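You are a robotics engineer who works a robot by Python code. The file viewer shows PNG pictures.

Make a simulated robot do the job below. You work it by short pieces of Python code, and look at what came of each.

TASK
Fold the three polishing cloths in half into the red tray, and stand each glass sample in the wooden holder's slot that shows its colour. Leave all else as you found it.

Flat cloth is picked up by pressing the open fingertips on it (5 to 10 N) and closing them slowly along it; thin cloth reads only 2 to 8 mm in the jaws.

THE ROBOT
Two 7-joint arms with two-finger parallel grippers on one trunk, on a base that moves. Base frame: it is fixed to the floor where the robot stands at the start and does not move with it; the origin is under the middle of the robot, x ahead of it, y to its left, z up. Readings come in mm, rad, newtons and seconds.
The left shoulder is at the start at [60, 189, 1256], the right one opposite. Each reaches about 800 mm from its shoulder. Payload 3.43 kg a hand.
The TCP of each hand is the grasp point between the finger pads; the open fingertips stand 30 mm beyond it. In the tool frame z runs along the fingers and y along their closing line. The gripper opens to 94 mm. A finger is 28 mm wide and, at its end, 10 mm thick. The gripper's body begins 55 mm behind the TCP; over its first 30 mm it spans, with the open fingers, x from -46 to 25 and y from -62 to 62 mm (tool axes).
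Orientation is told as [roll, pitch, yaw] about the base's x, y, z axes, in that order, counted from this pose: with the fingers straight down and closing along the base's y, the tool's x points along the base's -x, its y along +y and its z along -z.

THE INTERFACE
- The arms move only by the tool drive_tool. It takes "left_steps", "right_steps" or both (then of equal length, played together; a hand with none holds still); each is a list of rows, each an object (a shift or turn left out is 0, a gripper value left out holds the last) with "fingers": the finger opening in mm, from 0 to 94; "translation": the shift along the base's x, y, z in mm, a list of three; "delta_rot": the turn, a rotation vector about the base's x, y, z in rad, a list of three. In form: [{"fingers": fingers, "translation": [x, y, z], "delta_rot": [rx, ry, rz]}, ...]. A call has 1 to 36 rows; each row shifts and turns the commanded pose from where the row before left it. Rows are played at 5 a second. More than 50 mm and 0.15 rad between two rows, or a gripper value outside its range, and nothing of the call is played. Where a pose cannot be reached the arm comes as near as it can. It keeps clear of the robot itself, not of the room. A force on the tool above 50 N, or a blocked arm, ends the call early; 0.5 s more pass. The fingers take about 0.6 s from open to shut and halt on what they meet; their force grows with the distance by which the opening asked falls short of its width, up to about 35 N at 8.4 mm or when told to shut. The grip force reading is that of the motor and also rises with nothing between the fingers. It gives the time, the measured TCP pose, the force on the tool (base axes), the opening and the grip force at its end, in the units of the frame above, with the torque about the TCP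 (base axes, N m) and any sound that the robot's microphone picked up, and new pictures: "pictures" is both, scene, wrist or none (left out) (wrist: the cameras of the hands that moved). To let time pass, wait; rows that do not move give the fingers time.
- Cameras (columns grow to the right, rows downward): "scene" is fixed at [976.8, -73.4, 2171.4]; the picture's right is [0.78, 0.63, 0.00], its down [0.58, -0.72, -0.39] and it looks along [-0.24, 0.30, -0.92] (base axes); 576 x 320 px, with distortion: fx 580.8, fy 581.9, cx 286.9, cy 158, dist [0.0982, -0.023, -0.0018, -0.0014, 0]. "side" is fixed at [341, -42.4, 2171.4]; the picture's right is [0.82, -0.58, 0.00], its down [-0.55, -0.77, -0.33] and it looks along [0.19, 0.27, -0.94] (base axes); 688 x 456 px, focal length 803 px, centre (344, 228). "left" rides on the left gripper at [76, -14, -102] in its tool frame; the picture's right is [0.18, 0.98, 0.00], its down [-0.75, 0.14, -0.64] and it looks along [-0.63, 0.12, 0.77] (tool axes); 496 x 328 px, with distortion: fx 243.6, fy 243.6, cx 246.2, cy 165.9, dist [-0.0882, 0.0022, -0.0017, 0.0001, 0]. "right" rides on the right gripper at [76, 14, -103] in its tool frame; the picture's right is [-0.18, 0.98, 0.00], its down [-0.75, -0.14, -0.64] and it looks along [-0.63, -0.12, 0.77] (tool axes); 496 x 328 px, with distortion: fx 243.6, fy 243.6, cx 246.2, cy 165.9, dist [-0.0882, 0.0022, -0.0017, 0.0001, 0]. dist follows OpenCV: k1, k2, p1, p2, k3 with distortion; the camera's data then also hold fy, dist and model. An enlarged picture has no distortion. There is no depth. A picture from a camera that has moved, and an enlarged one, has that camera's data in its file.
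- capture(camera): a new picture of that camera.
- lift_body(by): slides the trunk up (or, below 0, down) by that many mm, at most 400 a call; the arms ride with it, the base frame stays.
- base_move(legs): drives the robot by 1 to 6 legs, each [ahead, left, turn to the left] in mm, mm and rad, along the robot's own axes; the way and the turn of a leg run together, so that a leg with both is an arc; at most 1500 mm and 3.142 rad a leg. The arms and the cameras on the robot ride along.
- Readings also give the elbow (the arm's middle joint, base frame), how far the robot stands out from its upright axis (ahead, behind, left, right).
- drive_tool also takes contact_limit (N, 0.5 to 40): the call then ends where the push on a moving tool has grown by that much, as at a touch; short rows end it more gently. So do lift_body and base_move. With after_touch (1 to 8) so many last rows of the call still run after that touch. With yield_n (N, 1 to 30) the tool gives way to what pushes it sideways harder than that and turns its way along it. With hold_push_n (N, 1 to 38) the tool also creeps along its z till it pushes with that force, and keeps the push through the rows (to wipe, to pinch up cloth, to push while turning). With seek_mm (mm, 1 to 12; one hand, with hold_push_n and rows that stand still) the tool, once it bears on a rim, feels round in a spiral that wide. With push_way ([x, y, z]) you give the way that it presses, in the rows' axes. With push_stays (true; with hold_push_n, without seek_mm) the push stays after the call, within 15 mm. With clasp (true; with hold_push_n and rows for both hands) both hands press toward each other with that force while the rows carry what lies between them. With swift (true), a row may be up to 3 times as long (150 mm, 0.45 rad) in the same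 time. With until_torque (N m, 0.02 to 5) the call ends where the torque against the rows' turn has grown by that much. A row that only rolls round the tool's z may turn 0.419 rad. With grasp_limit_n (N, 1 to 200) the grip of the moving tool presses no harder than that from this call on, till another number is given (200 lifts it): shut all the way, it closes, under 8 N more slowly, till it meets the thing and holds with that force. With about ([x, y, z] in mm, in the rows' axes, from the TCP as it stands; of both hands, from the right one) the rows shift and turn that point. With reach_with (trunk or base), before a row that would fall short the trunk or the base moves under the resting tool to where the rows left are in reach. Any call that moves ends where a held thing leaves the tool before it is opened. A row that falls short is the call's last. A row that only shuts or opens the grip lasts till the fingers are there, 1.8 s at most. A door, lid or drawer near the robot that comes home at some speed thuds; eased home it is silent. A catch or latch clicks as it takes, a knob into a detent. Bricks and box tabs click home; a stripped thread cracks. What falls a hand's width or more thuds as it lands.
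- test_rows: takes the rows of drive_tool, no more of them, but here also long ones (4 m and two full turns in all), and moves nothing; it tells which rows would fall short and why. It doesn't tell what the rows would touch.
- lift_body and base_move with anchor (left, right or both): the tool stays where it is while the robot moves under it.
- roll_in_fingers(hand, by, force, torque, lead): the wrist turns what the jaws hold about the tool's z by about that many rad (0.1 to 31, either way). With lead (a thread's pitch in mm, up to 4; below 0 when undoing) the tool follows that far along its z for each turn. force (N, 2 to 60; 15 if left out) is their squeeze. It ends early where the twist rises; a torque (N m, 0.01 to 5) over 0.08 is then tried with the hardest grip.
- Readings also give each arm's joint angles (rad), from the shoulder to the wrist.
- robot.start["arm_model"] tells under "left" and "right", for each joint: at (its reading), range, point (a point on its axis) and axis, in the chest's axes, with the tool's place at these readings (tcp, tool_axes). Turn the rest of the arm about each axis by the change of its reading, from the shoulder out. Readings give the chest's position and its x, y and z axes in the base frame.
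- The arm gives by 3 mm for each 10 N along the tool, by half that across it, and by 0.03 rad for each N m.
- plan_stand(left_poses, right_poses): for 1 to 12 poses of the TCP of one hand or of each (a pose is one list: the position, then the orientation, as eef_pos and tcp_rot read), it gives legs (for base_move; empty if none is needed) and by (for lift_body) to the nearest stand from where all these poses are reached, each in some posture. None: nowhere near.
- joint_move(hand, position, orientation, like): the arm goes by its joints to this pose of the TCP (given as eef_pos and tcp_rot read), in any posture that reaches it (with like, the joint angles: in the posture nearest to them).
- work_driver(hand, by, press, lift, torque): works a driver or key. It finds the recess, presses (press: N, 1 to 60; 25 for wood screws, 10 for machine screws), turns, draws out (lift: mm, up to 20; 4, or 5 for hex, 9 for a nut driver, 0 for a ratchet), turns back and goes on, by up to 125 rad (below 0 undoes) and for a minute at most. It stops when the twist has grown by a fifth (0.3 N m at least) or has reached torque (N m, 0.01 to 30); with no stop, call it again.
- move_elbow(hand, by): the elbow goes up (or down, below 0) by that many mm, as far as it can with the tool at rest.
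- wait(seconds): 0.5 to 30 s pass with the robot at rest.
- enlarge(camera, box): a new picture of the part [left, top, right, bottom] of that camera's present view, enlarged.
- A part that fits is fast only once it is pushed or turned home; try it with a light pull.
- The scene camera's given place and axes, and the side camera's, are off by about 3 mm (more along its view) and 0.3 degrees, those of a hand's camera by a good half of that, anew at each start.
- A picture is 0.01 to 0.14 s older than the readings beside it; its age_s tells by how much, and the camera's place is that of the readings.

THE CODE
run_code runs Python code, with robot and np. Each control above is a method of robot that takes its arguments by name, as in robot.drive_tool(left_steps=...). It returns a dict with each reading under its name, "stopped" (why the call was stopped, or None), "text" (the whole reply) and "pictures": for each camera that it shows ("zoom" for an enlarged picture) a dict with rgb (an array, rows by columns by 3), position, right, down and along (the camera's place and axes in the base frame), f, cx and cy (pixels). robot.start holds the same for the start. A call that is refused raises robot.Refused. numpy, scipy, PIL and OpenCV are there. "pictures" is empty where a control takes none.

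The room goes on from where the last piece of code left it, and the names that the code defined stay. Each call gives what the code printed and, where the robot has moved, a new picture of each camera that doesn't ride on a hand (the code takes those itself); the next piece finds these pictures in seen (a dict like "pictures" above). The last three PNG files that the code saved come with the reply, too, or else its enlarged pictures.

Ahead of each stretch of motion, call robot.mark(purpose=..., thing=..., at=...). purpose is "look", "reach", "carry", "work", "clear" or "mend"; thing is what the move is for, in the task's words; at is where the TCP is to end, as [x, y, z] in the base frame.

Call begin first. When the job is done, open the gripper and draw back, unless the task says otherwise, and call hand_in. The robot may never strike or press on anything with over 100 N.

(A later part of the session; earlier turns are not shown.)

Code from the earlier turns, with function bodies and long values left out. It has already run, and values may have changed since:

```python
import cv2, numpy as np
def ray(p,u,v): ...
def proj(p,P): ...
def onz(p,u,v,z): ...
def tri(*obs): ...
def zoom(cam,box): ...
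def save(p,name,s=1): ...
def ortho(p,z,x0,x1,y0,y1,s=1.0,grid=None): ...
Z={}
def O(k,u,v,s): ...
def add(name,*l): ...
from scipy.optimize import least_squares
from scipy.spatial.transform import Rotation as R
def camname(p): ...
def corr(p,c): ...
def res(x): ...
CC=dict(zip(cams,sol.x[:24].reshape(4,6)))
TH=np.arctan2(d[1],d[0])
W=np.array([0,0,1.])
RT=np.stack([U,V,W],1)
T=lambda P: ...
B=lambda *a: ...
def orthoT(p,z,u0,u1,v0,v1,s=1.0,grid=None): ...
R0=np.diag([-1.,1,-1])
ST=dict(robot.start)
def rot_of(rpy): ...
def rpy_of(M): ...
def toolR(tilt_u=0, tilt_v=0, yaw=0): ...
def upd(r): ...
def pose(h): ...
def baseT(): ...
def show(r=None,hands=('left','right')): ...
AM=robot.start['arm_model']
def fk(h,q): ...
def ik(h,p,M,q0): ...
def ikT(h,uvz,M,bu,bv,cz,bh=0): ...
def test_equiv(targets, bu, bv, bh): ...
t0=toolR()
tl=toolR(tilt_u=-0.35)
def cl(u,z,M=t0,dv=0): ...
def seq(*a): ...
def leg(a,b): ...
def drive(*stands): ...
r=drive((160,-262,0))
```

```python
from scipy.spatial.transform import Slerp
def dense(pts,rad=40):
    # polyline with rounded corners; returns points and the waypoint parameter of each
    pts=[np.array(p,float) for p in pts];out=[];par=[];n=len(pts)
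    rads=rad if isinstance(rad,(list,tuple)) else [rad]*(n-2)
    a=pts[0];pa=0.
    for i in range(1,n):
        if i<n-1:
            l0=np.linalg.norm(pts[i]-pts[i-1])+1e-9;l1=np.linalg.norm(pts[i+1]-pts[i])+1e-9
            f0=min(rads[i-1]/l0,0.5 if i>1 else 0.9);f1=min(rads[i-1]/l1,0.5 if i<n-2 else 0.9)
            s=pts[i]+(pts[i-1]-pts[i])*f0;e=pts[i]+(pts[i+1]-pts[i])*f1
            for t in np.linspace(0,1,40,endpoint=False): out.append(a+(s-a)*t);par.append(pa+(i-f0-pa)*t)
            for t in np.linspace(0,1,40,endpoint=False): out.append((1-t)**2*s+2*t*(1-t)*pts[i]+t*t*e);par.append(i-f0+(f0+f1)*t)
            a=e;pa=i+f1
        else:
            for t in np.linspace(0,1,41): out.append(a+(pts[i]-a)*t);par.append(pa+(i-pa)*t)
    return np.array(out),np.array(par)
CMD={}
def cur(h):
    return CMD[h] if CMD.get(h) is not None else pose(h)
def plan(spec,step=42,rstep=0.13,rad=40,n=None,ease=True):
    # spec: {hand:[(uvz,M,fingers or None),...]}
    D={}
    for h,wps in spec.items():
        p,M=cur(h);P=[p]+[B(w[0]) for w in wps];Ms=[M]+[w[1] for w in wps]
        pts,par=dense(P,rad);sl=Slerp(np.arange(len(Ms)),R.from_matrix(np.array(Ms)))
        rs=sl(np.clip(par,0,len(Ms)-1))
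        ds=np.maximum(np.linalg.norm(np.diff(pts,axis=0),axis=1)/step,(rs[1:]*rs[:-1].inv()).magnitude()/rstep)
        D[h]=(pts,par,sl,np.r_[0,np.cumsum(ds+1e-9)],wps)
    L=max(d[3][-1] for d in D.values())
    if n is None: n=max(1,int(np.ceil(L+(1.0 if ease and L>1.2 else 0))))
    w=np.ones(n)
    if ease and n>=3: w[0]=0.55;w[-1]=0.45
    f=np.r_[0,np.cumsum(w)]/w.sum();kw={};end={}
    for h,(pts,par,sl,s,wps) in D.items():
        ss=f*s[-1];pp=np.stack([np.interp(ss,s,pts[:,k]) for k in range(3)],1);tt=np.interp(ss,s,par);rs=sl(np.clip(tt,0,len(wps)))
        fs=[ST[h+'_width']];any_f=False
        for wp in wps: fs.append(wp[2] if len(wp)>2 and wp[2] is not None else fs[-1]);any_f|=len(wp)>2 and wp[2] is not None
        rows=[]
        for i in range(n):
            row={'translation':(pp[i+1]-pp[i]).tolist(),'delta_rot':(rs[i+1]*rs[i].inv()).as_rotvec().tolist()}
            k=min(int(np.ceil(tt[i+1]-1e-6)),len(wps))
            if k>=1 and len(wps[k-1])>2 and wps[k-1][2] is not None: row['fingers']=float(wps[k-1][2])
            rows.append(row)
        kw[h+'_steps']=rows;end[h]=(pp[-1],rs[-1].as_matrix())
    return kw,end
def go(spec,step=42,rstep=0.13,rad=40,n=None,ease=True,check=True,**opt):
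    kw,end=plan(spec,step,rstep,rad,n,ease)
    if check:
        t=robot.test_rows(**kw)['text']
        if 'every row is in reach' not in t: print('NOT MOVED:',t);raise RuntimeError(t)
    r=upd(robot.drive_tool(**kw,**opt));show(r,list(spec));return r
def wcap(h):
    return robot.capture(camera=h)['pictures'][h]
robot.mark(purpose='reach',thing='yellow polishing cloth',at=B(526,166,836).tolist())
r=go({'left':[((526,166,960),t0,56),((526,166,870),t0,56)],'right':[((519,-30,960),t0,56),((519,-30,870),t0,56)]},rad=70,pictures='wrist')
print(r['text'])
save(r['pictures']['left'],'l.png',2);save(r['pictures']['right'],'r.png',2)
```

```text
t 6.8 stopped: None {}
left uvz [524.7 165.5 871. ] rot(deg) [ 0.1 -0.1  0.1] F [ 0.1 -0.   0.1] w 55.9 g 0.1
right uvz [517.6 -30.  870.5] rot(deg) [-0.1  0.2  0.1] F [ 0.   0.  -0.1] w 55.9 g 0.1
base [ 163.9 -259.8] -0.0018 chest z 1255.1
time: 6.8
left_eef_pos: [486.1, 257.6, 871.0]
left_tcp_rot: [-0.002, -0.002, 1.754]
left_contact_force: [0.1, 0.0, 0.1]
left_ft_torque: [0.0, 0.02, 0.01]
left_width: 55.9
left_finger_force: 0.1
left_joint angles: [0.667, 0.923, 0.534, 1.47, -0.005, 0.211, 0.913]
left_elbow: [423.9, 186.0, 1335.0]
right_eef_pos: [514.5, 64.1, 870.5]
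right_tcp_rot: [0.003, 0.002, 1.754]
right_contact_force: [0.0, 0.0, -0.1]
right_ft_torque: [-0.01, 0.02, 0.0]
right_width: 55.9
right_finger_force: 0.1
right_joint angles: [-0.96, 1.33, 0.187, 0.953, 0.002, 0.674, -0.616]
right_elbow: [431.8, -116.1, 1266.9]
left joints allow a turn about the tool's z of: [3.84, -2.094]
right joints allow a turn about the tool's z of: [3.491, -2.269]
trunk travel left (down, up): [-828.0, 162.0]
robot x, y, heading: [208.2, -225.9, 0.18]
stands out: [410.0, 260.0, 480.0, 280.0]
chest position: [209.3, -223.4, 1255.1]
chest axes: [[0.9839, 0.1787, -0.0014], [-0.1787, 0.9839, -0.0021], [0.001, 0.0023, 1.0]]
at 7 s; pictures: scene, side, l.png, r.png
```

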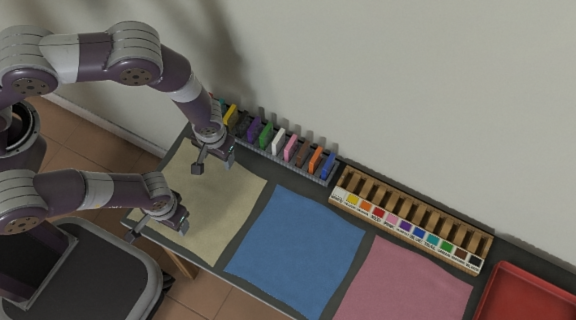

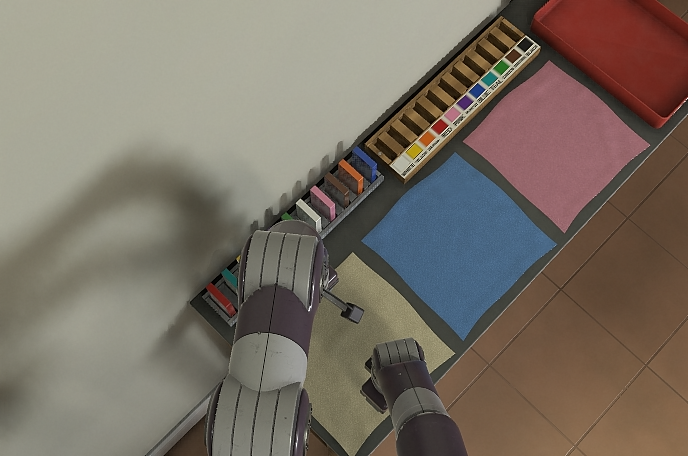

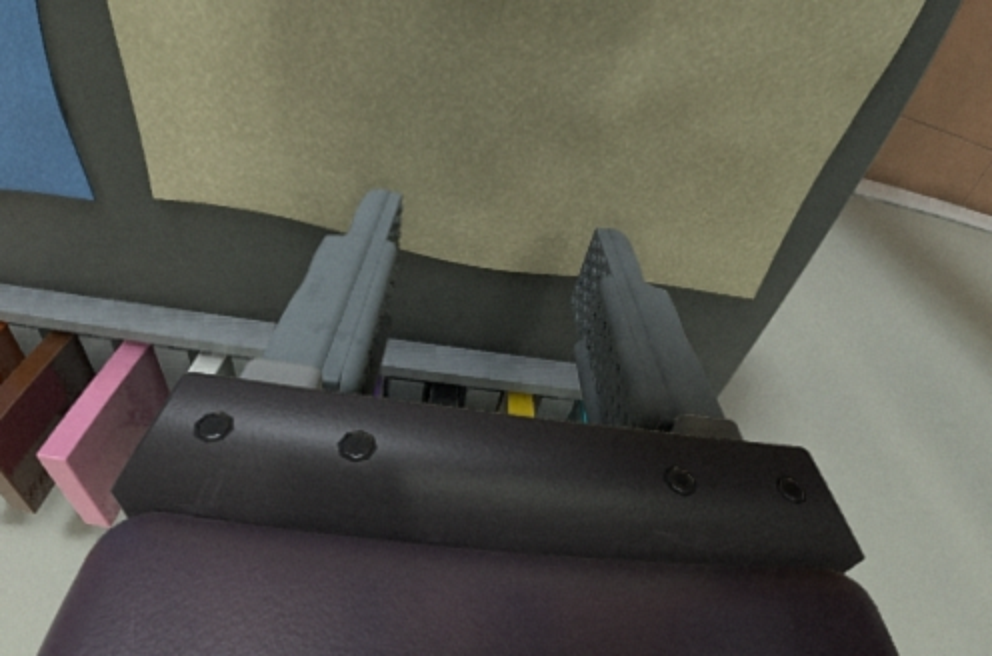

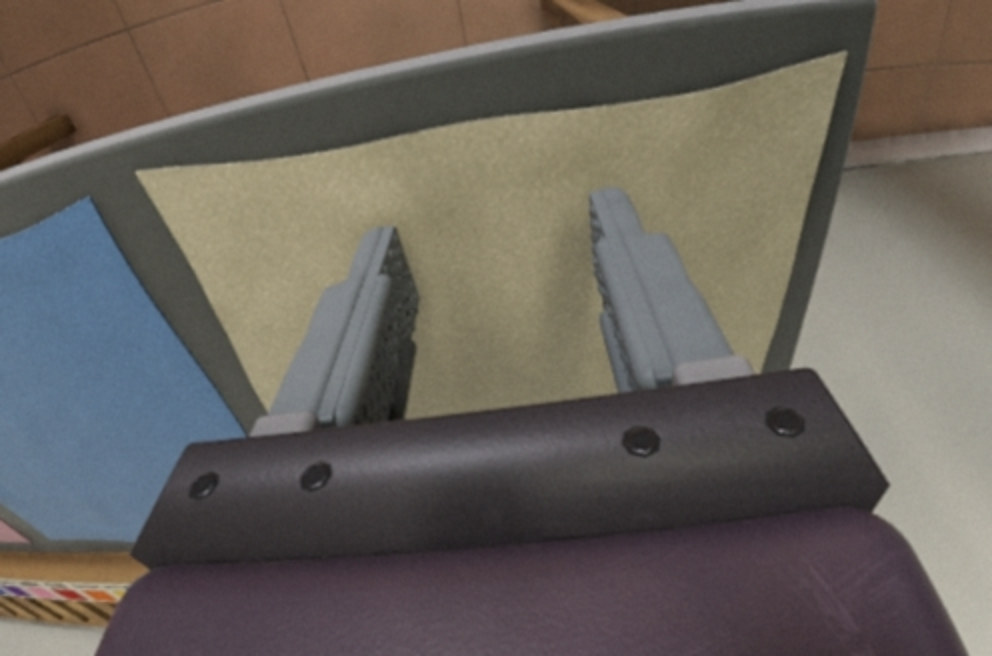

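```python
pl,pr=r['pictures']['left'],r['pictures']['right']
f=lambda p,u,v,z=806.5:T(onz(p,(u+.5)/2-.5,(v+.5)/2-.5,z))
a,b=f(pl,754,298),f(pl,153,198);print(a,b,(a+b)/2,np.linalg.norm(a-b),f(pl,93,199))
a,b=f(pr,847,51),f(pr,135,170);print(a,b,(a+b)/2,np.linalg.norm(a-b),f(pr,89,197))
print('leg',f(pr,72,125,0))
def tool_pt(h,P):
    p,M=pose(h);return p+M@np.array(P,float)
for h,p in(('left',pl),('right',pr)):
    print(h,[(proj(p,tool_pt(h,[x,y,30]))[0]*2).round() for x in(14,-14) for y in(-28,28)])
```

```text
[405.4 187.4 806.5] [652.1 186.6 806.5] [528.8 187.  806.5] 246.63075127939868 [677.7 190.8 806.5]
[395.6 -63.5 806.5] [643.2 -69.4 806.5] [519.4 -66.5 806.5] 247.66060484700515 [669.1 -64.4 806.5]
leg [1403.1  -13.     0. ]
left [array([404., 190.]), array([591., 223.]), array([398., 271.]), array([566., 297.])]
right [array([391., 225.]), array([577., 193.]), array([417., 299.]), array([584., 274.])]
at 7 s; pictures: none, as the robot has not moved
```

```python
r=go({'left':[((528,166,841),t0)],'right':[((521,-31,841),t0)]},step=20)
still=lambda n,**k:[dict(k) if k else {'translation':[0,0,0]} for _ in range(n)]
r=upd(robot.drive_tool(left_steps=still(5),right_steps=still(5),hold_push_n=7));show(r);print(r['text'][:600])
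```

```text
t 7.9 stopped: None {}
left uvz [527.4 166.4 841.2] rot(deg) [ 0.1 -0.1  0.1] F [ 0.2 -0.2  0.2] w 55.9 g 0.1
right uvz [521.4 -31.7 841.8] rot(deg) [-0.1 -0.1  0.1] F [0.  0.  0.1] w 55.9 g 0.1
base [ 163.9 -259.8] -0.0018 chest z 1255.1
t 9.2 stopped: None {}
left uvz [527.8 166.  833.3] rot(deg) [ 0.2 -0.3  0.1] F [-1.9 -1.1  9.6] w 55.7 g 0.1
right uvz [521.3 -31.4 835. ] rot(deg) [ 0.  -0.2  0.1] F [ 1.6 -1.2  9.2] w 55.9 g 0.1
base [ 163.9 -259.8] -0.0018 chest z 1255.6
time: 9.2
left_eef_pos: [489.1, 258.7, 833.3]
left_tcp_rot: [-0.005, -0.004, 1.754]
left_contact_force: [-1.7, -1.4, 9.6]
left_mean force: [-0.23, -0.01, 1.7]
left_ft_torque: [0.06, -0.05, 0.05]
left_width: 55.7
left_finger_force: 0.1
left_joint angles: [0.665, 1.056, 0.527, 1.361, -0.003, 0.19, 0.913]
left_elbow: [430.0, 191.8, 1297.8]
right_eef_pos: [518.4, 63.4, 835.0]
right_tcp_rot: [-0.003, 0.0, 1.754]
right_contact_force: [1.8, -0.9, 9.2]
right_mean force: [0.75, -0.65, 3.85]
right_ft_torque: [-0.12, 0.01, 0.0]
right_width: 55.9
right_finger_force: 0.1
right_joint angles: [-0.955, 1.468,
at 9 s; pictures: scene, side
```

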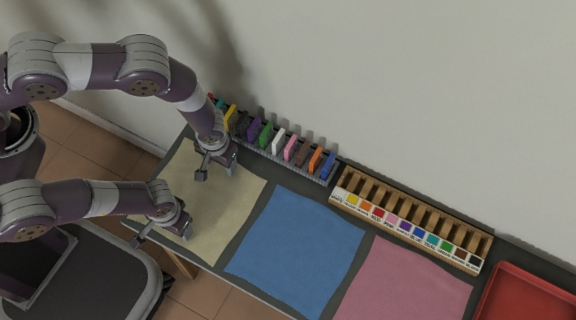

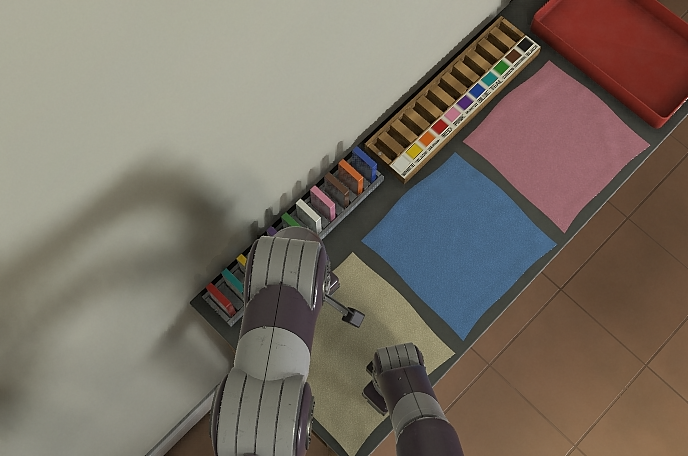

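```python
robot.mark(purpose='work',thing='yellow polishing cloth',at=B(528,166,834).tolist())
rows=[{'fingers':float(w)} for w in (49,42,35,28,21,14,7,0,0)]
r=upd(robot.drive_tool(left_steps=rows,right_steps=rows,hold_push_n=7,pictures='wrist'));show(r)
save(r['pictures']['left'],'l.png',2);save(r['pictures']['right'],'r.png',2)
```

```text
t 13.4 stopped: None {}
left uvz [527.3 166.2 833.4] rot(deg) [ 0.1  0.3 -0.3] F [-1.8 -1.1  6.4] w 2.2 g 29.0
right uvz [521.7 -31.  835.1] rot(deg) [ 0.4 -0.3 -0. ] F [-1.1  0.1  8.3] w 2.6 g 26.4
base [ 163.9 -259.8] -0.0018 chest z 1255.3
at 13 s; pictures: scene, side, l.png, r.png
```

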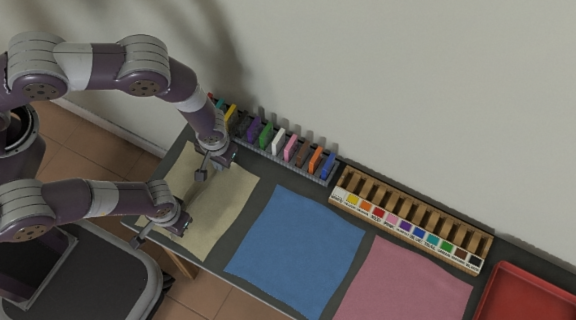

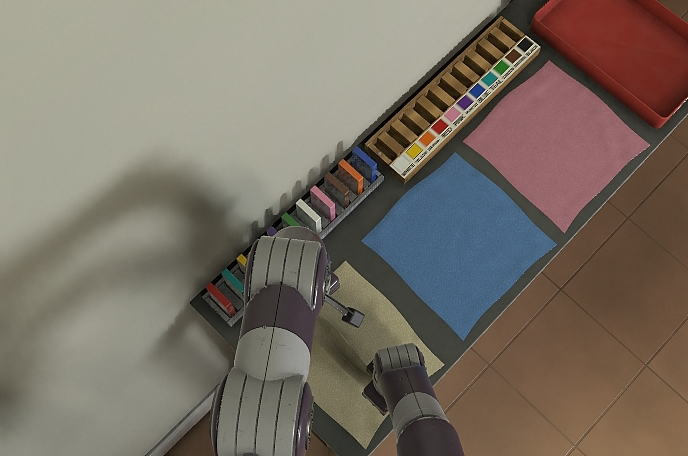

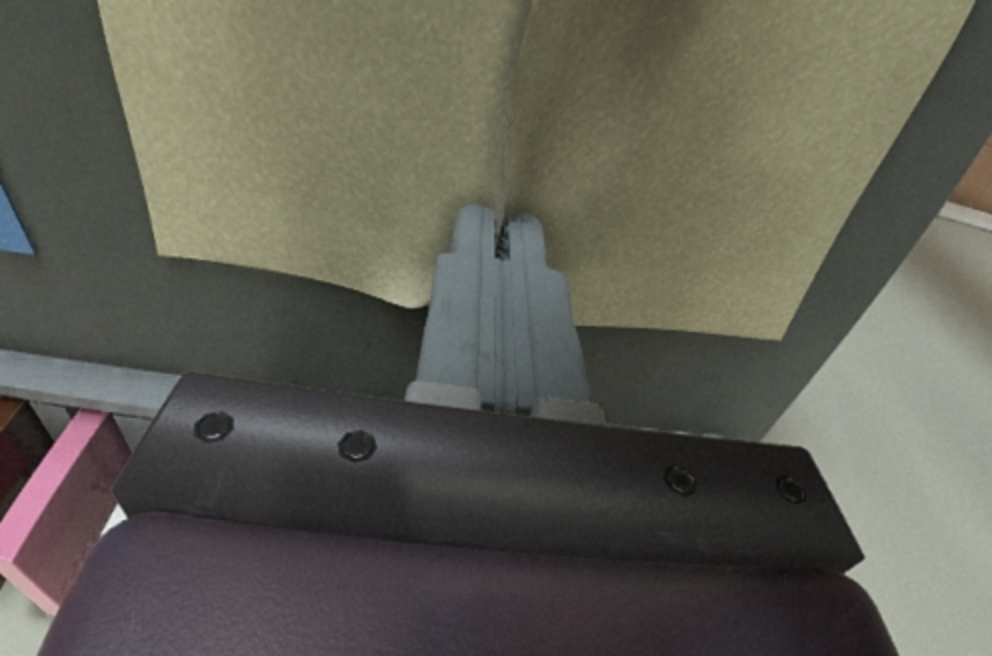

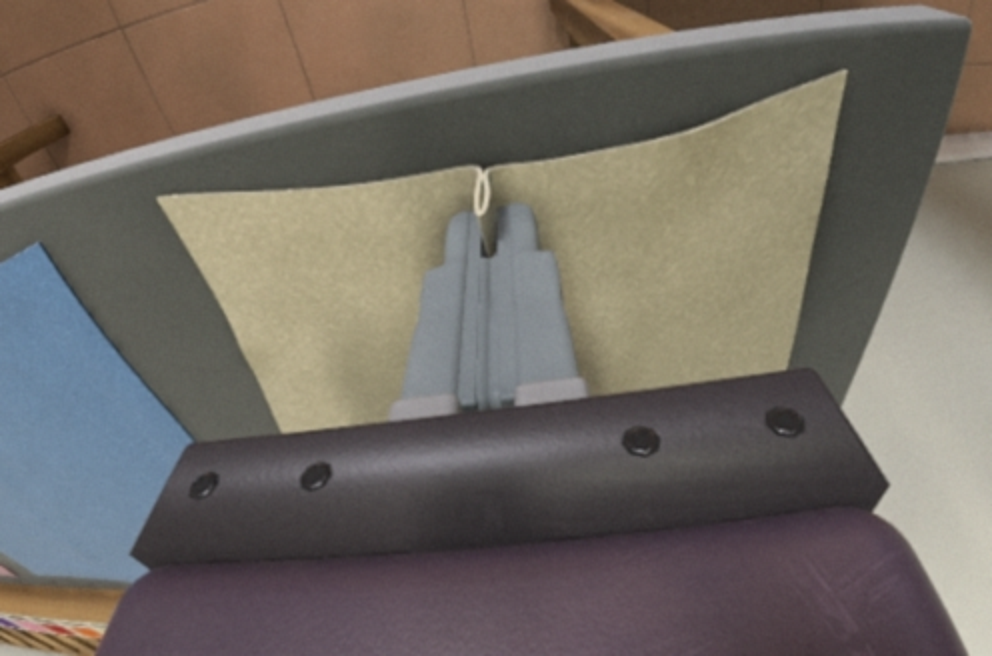

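```python
pl,pr=r['pictures']['left'],r['pictures']['right']
print('far corners',f(pl,781,340,804.5),f(pl,158,255,804.5),'near',f(pr,847,70,806),f(pr,157,196,806))
PAIR={}
def pair_grab():
    (a,Ma),(b,Mb)=pose('left'),pose('right');d=T(a-b);yaw=np.arctan2(-d[0],d[1])
    Mc=toolR(yaw=yaw);c=(a+b)/2
    PAIR['off']={'left':(Mc.T@(a-c),Mc.T@Ma),'right':(Mc.T@(b-c),Mc.T@Mb)};print('pair yaw',np.degrees(yaw),'dist',np.linalg.norm(d))
def pair_now():
    (a,Ma),(b,Mb)=pose('left'),pose('right');o=PAIR['off']
    Mc=R.from_matrix(np.array([Ma@o['left'][1].T,Mb@o['right'][1].T])).mean().as_matrix()
    return (a+b)/2,Mc
def pair_rows(wps,step=38,rstep=0.1,rad=40,n=None,ease=True):
    c,Mc=pair_now();CMD['pair']=(c,Mc);ST['pair_width']=0
    kw,_=plan({'pair':wps},step,rstep,rad,n,ease);out={'left_steps':[],'right_steps':[]};P={h:pose(h) for h in('left','right')}
    for row in kw['pair_steps']:
        c=c+row['translation'];Mc=R.from_rotvec(row['delta_rot']).as_matrix()@Mc
        for h in P:
            p=c+Mc@PAIR['off'][h][0];M=Mc@PAIR['off'][h][1]
            rr={'translation':(p-P[h][0]).tolist(),'delta_rot':R.from_matrix(M@P[h][1].T).as_rotvec().tolist()}
            if 'fingers' in row: rr['fingers']=row['fingers']
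            out[h+'_steps'].append(rr);P[h]=(p,M)
    return out
def pair_go(wps,step=38,rstep=0.1,rad=40,n=None,ease=True,**opt):
    kw=pair_rows(wps,step,rstep,rad,n,ease)
    t=robot.test_rows(**kw)['text']
    if 'every row is in reach' not in t: raise RuntimeError(t)
    r=upd(robot.drive_tool(**kw,**opt));show(r);return r
def wsave(r):
    for h in('left','right'):
        if h in r['pictures']: save(r['pictures'][h],h[0]+'.png',2)
pair_grab()
robot.mark(purpose='carry',thing='yellow polishing cloth',at=B(1380,200,1010).tolist())
r=pair_go([((524.5,67.5,985),toolR(yaw=-0.028)),((535,0,1020),toolR(yaw=-0.2))],step=28,rad=35,pictures='wrist');wsave(r)
```

```text
far corners [415.8 183.5 804.5] [633.1 185.7 804.5] near [422.8 -68.6 806. ] [616.5 -69.3 806. ]
pair yaw -1.6395434048072337 dist 197.31675042935407
t 15.8 stopped: None {}
left uvz [ 554.9   97.6 1016.6] rot(deg) [ 0.   0.  -9.9] F [ 0.1 -0.6 -0.2] w 2.2 g 29.2
right uvz [ 515.4  -96.9 1017.9] rot(deg) [-0.1  0.  -9.8] F [ 0.2  0.4 -0.1] w 2.6 g 26.7
base [ 163.9 -259.8] -0.0018 chest z 1255.2
at 16 s; pictures: scene, side, l.png, r.png
```

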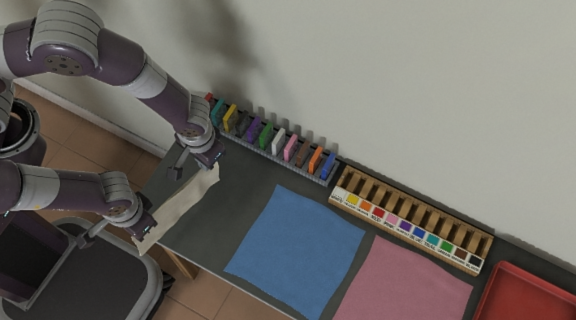

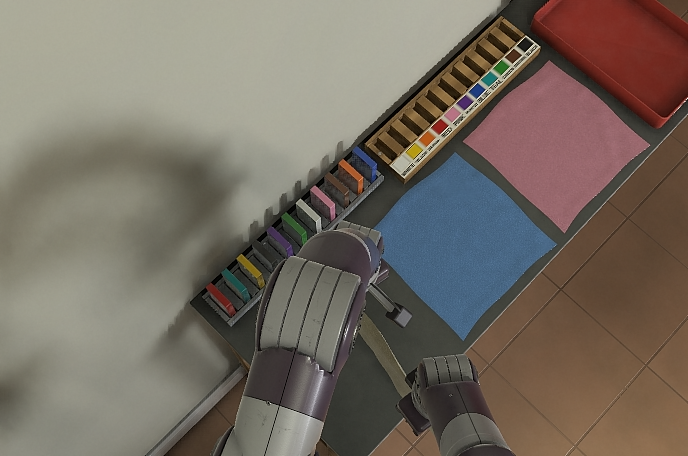

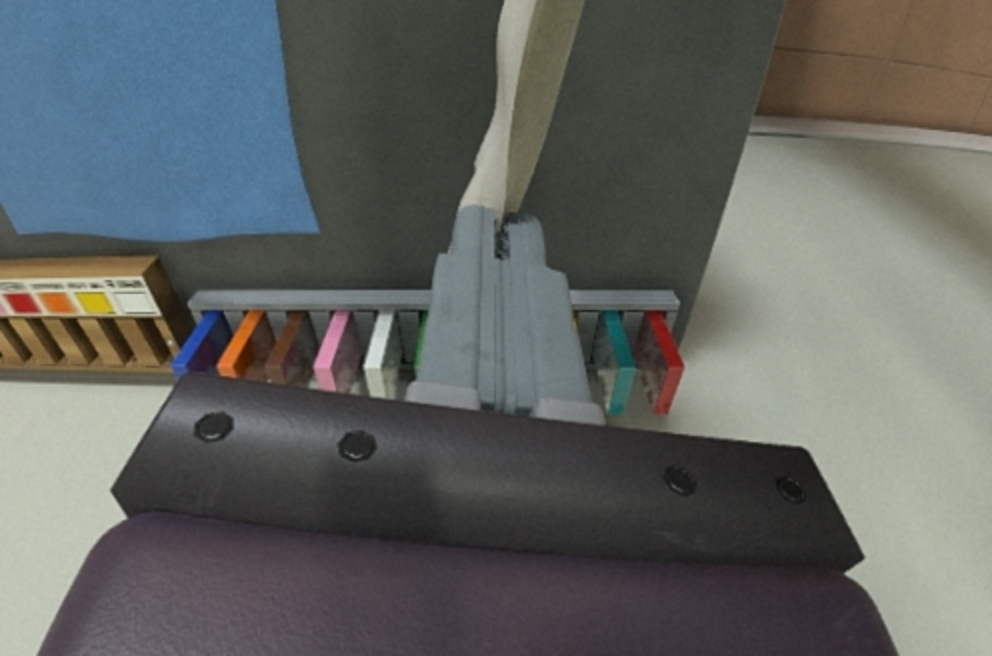

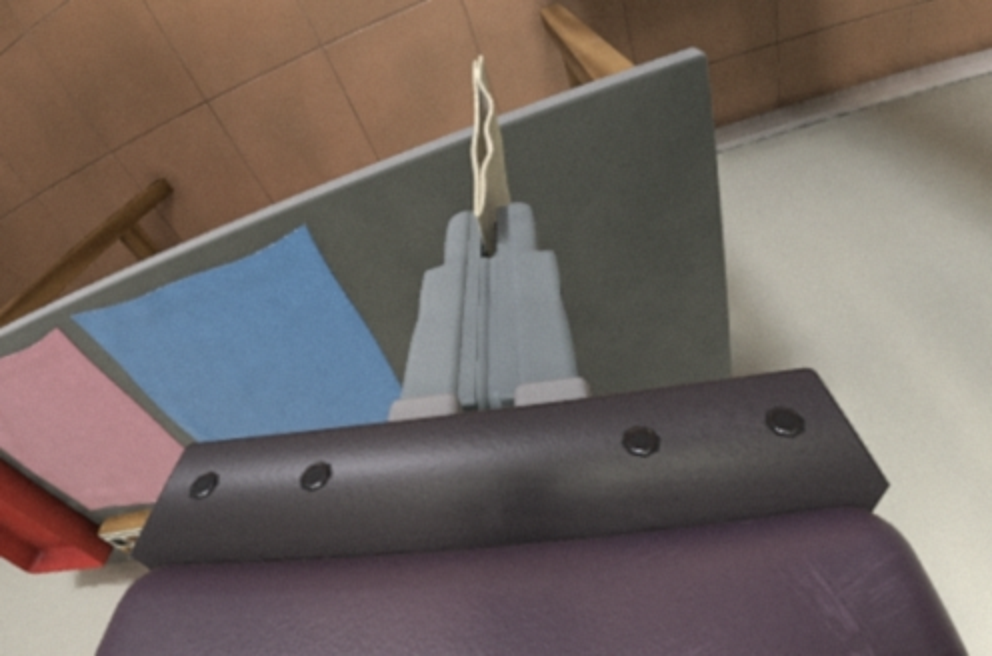

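```python
TRAY=(1060,-312,0.7)
r=drive((700,-263,0),TRAY)
```

```text
t 20.2 stopped: stopped in leg 1: the robot was blocked (the scanner: something stands in the base's way); the commanded pose is now the measured one {}
left uvz [ 606.9   96.5 1016.9] rot(deg) [ 0.1 -0.  -9.8] F [-0.2 -0.7  0. ] w 2.2 g 28.9
right uvz [ 566.4  -97.6 1017.9] rot(deg) [ 0.   0.  -9.7] F [ 0.1  0.3 -0.2] w 2.6 g 26.6
base [ 215.1 -259.1] -0.0038 chest z 1255.1
at 20 s; pictures: scene, side
```

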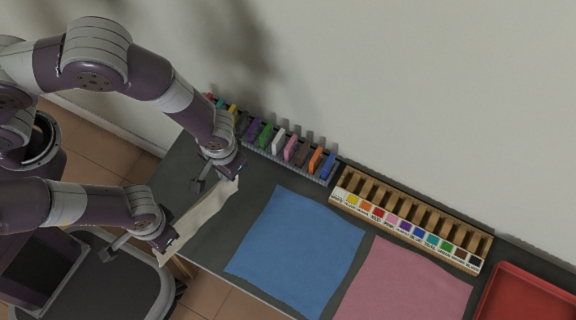

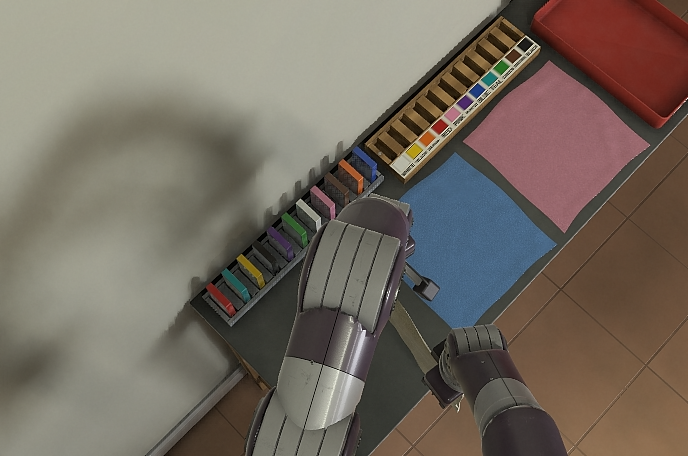

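```python
print(r['text'])
Z['c_b']=corr(zoom('scene',[100,215,290,320]),CC['scene']);save(Z['c_b'],'c_b.png',2)
p=zoom('right',[0,0,496,328]);save(p,'r.png',2)
save(orthoT(Z['c_b'],0,0,650,-300,250,1.5,50),'o2.png')
```

```text
time: 20.2
left_eef_pos: [579.5, 204.6, 1016.9]
left_tcp_rot: [0.0, -0.002, 1.581]
left_contact_force: [-0.1, -0.7, 0.0]
left_ft_torque: [0.04, -0.01, 0.04]
left_width: 2.2
left_finger_force: 28.9
left_joint angles: [0.471, 0.497, 0.48, 1.738, -0.002, 0.422, 0.932]
left_elbow: [464.9, 116.0, 1454.7]
right_eef_pos: [574.7, 6.4, 1017.9]
right_tcp_rot: [0.0, 0.0, 1.583]
right_contact_force: [0.0, 0.3, -0.2]
right_ft_torque: [0.02, 0.01, 0.03]
right_width: 2.6
right_finger_force: 26.6
right_joint angles: [-0.881, 0.754, 0.309, 1.431, 0.0, 0.648, -0.52]
right_elbow: [480.7, -162.1, 1417.9]
trunk travel left (down, up): [-828.0, 162.0]
robot x, y, heading: [258.4, -215.9, 0.178]
stands out: [440.0, 250.0, 410.0, 280.0]
chest position: [260.5, -216.5, 1255.1]
chest axes: [[0.9836, 0.1802, -0.0011], [-0.1802, 0.9836, -0.0009], [0.0009, 0.001, 1.0]]
stops so far: 1
stopped in leg 1: the robot was blocked (the scanner: something stands in the base's way); the commanded pose is now the measured one
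at 20 s; pictures: c_b.png, r.png, o2.png
```

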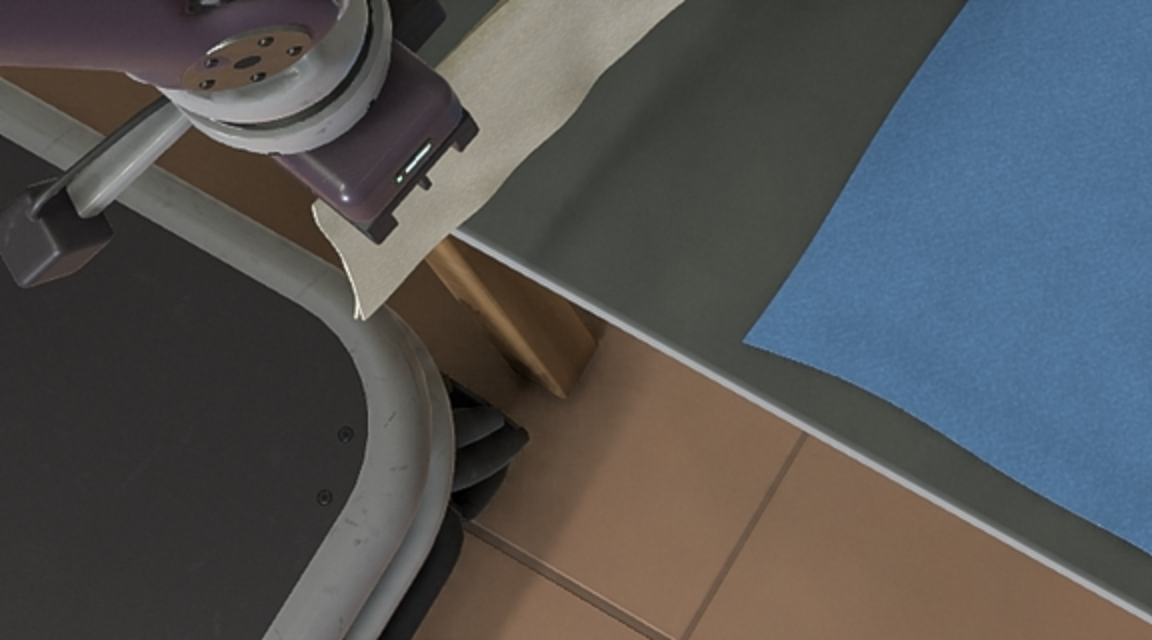

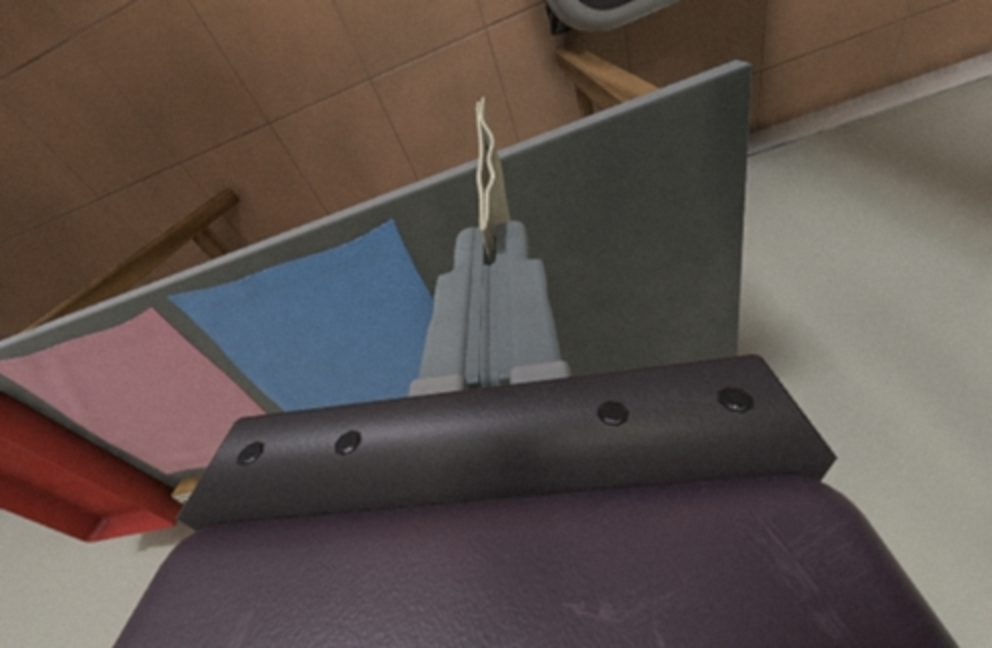

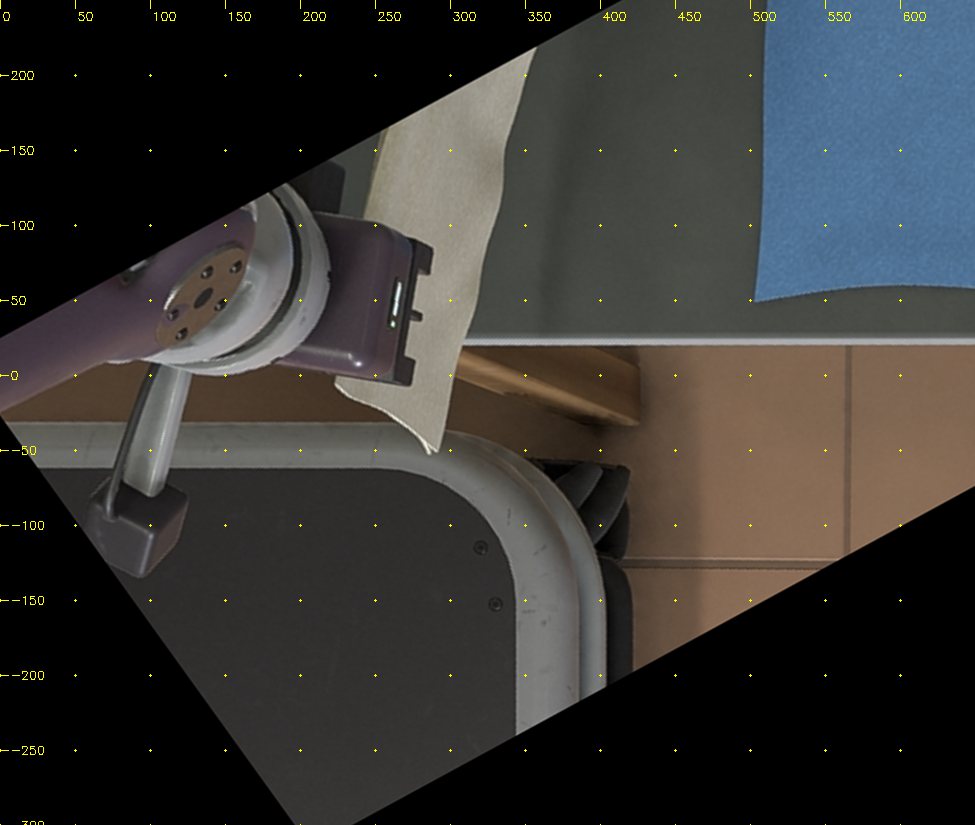

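```python
r=drive((217,-279,0),(700,-279,0),TRAY)
```

```text
t 26.1 stopped: None {}
left uvz [1144.3  206.5 1016.5] rot(deg) [ 0.1  0.1 29.1] F [ 0.3 -0.6 -0.1] w 2.2 g 28.4
right uvz [1235.2   30.2 1017.6] rot(deg) [-0.   0.1 29.2] F [-0.2  0.4 -0.4] w 2.6 g 27.2
base [1064.3 -318.7] 0.6792 chest z 1255.1
at 26 s; pictures: scene, side
```

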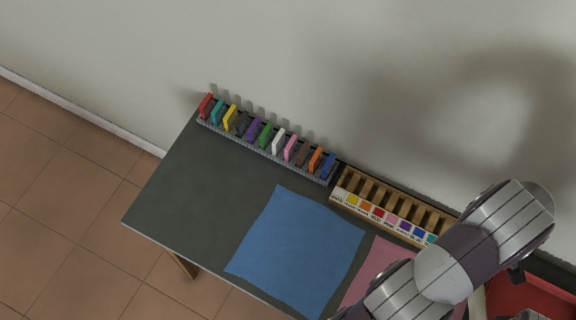

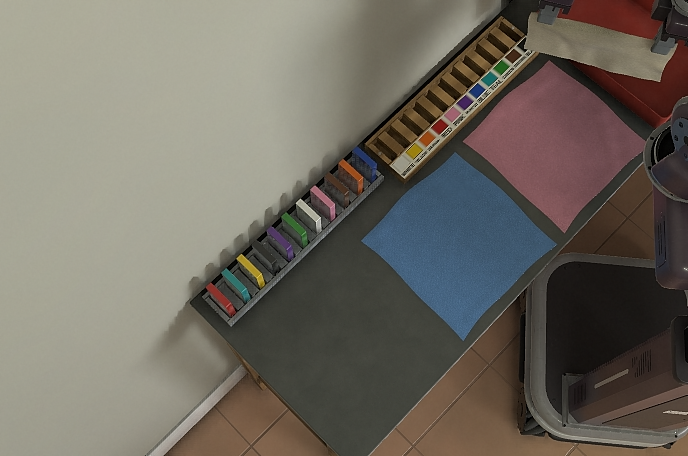

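```python
pl,pr=zoom('left',[0,0,496,328]),wcap('right');pl=wcap('left')
save(orthoT(pr,849,1100,1500,-120,330,2,20),'o1.png')
save(orthoT(pl,831.5,900,1400,0,350,2,20),'o2.png')
Z['s_c']=corr(zoom('side',[510,0,688,118]),CC['side']);save(Z['s_c'],'s_c.png',1.5)
```

```text
at 28 s; pictures: o1.png, o2.png, s_c.png
```

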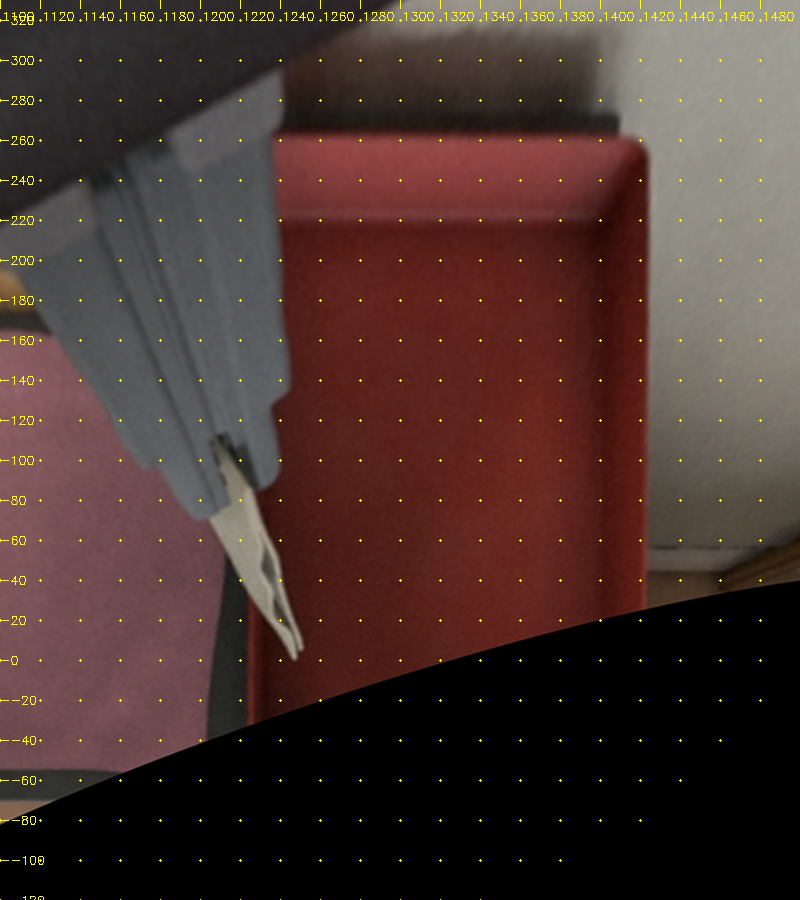

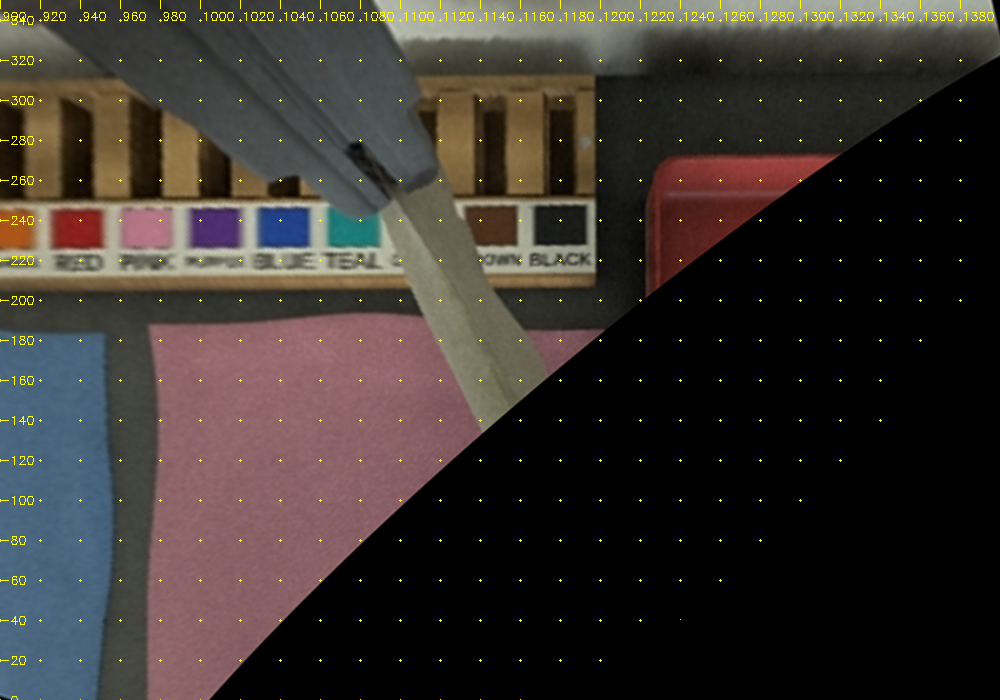

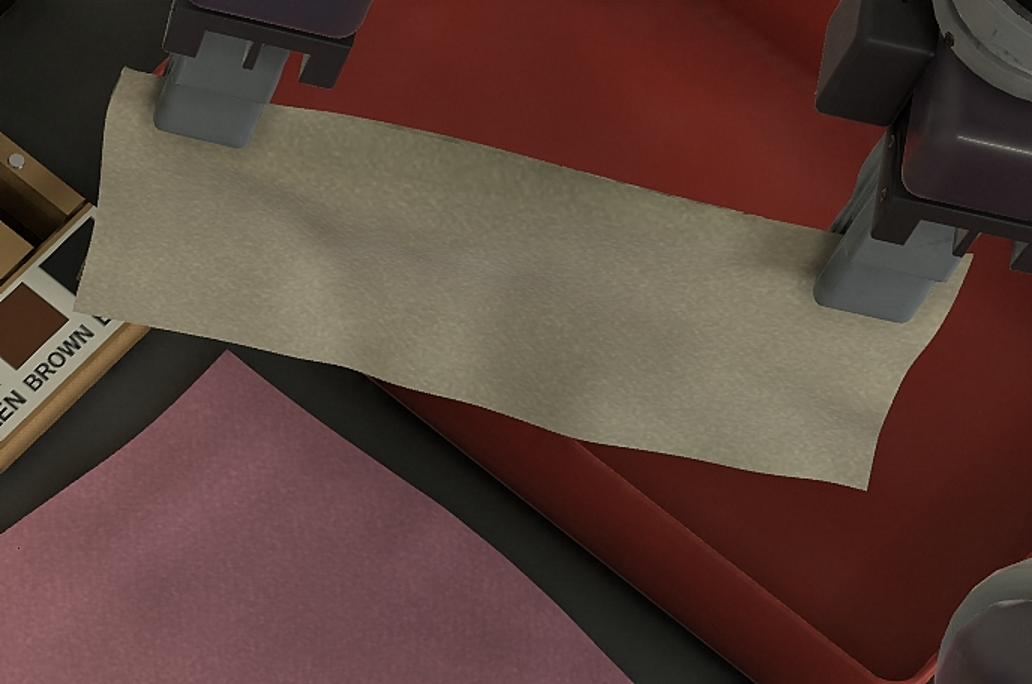

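```python
robot.mark(purpose='carry',thing='yellow polishing cloth',at=B(1280,204,844).tolist())
def tipwp(u,v,ztip,lean,fing=None):
    M=toolR(tilt_u=-lean);return (T(B(u,v,ztip)-30*M[:,2]),M,fing)
VC=105
lay=[tipwp(1372,VC,898,0.14),tipwp(1290,VC,816,0.42)]
kw=pair_rows([tipwp(1392,VC,985,0.0),tipwp(1398,VC,925,0.05)]+lay);print(robot.test_rows(**kw)['text'])
r=pair_go([tipwp(1392,VC,985,0.0),tipwp(1398,VC,925,0.05)],step=30,rad=45,pictures='wrist');wsave(r)
```

```text
every row is in reach
t 30.7 stopped: None {}
left uvz [1396.4  202.9  954.4] rot(deg) [ 0.  -2.8  1.3] F [ 0.2 -0.3  0. ] w 2.2 g 28.5
right uvz [1395.4    6.5  956. ] rot(deg) [ 0.4 -3.3  1.7] F [0.  0.1 0.2] w 2.6 g 26.5
base [1064.3 -318.8] 0.6792 chest z 1255.1
at 31 s; pictures: scene, side, l.png, r.png
```

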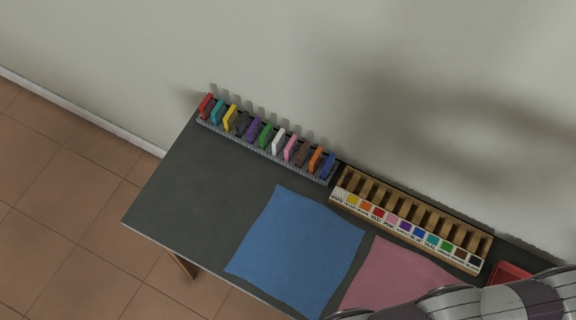

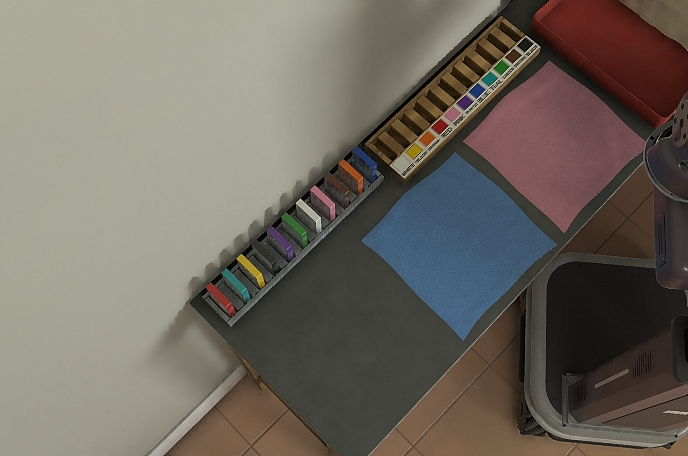

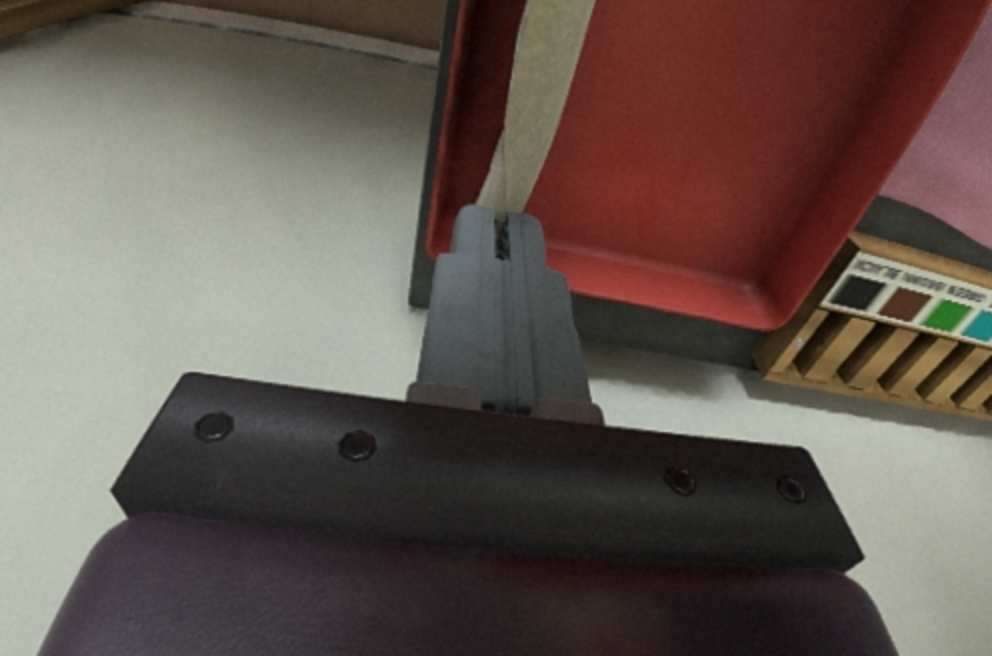

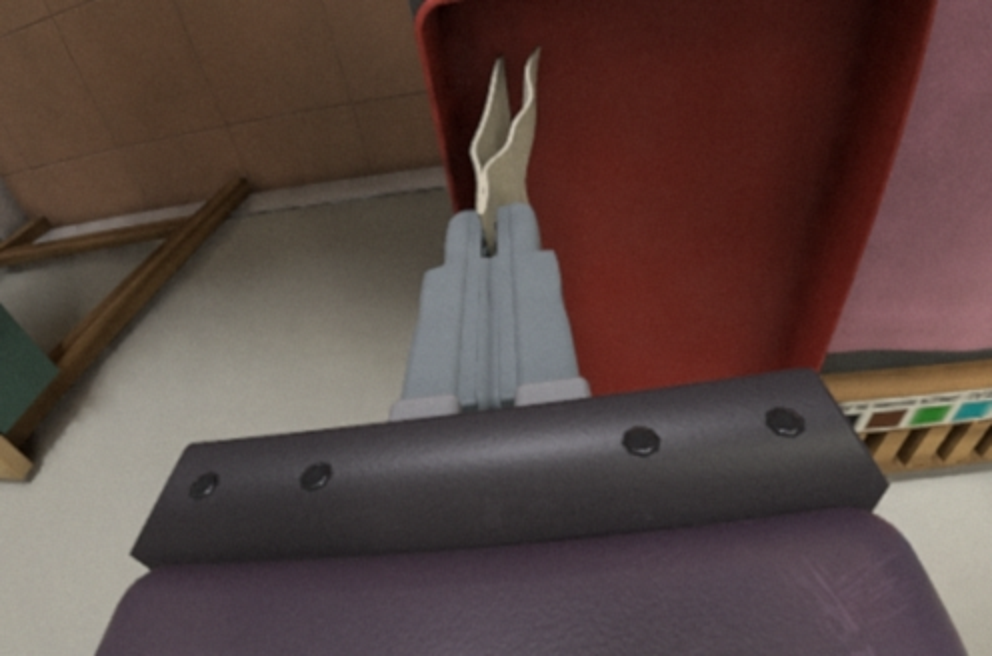

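```python
r=pair_go([tipwp(1366,VC,899,0.14),tipwp(1290,VC,817,0.42)],step=16,rad=20,pictures='wrist');wsave(r)
```

```text
t 35.1 stopped: None {}
left uvz [1277.4  204.   845.1] rot(deg) [ -0.1 -23.7   1.5] F [-0.1 -0.3  1.7] w 2.2 g 28.8
right uvz [1277.6    6.3  845.8] rot(deg) [  0.2 -24.5   1.8] F [0.  0.6 0.7] w 2.6 g 26.4
base [1064.3 -318.8] 0.6792 chest z 1255.2
at 35 s; pictures: scene, side, l.png, r.png
```

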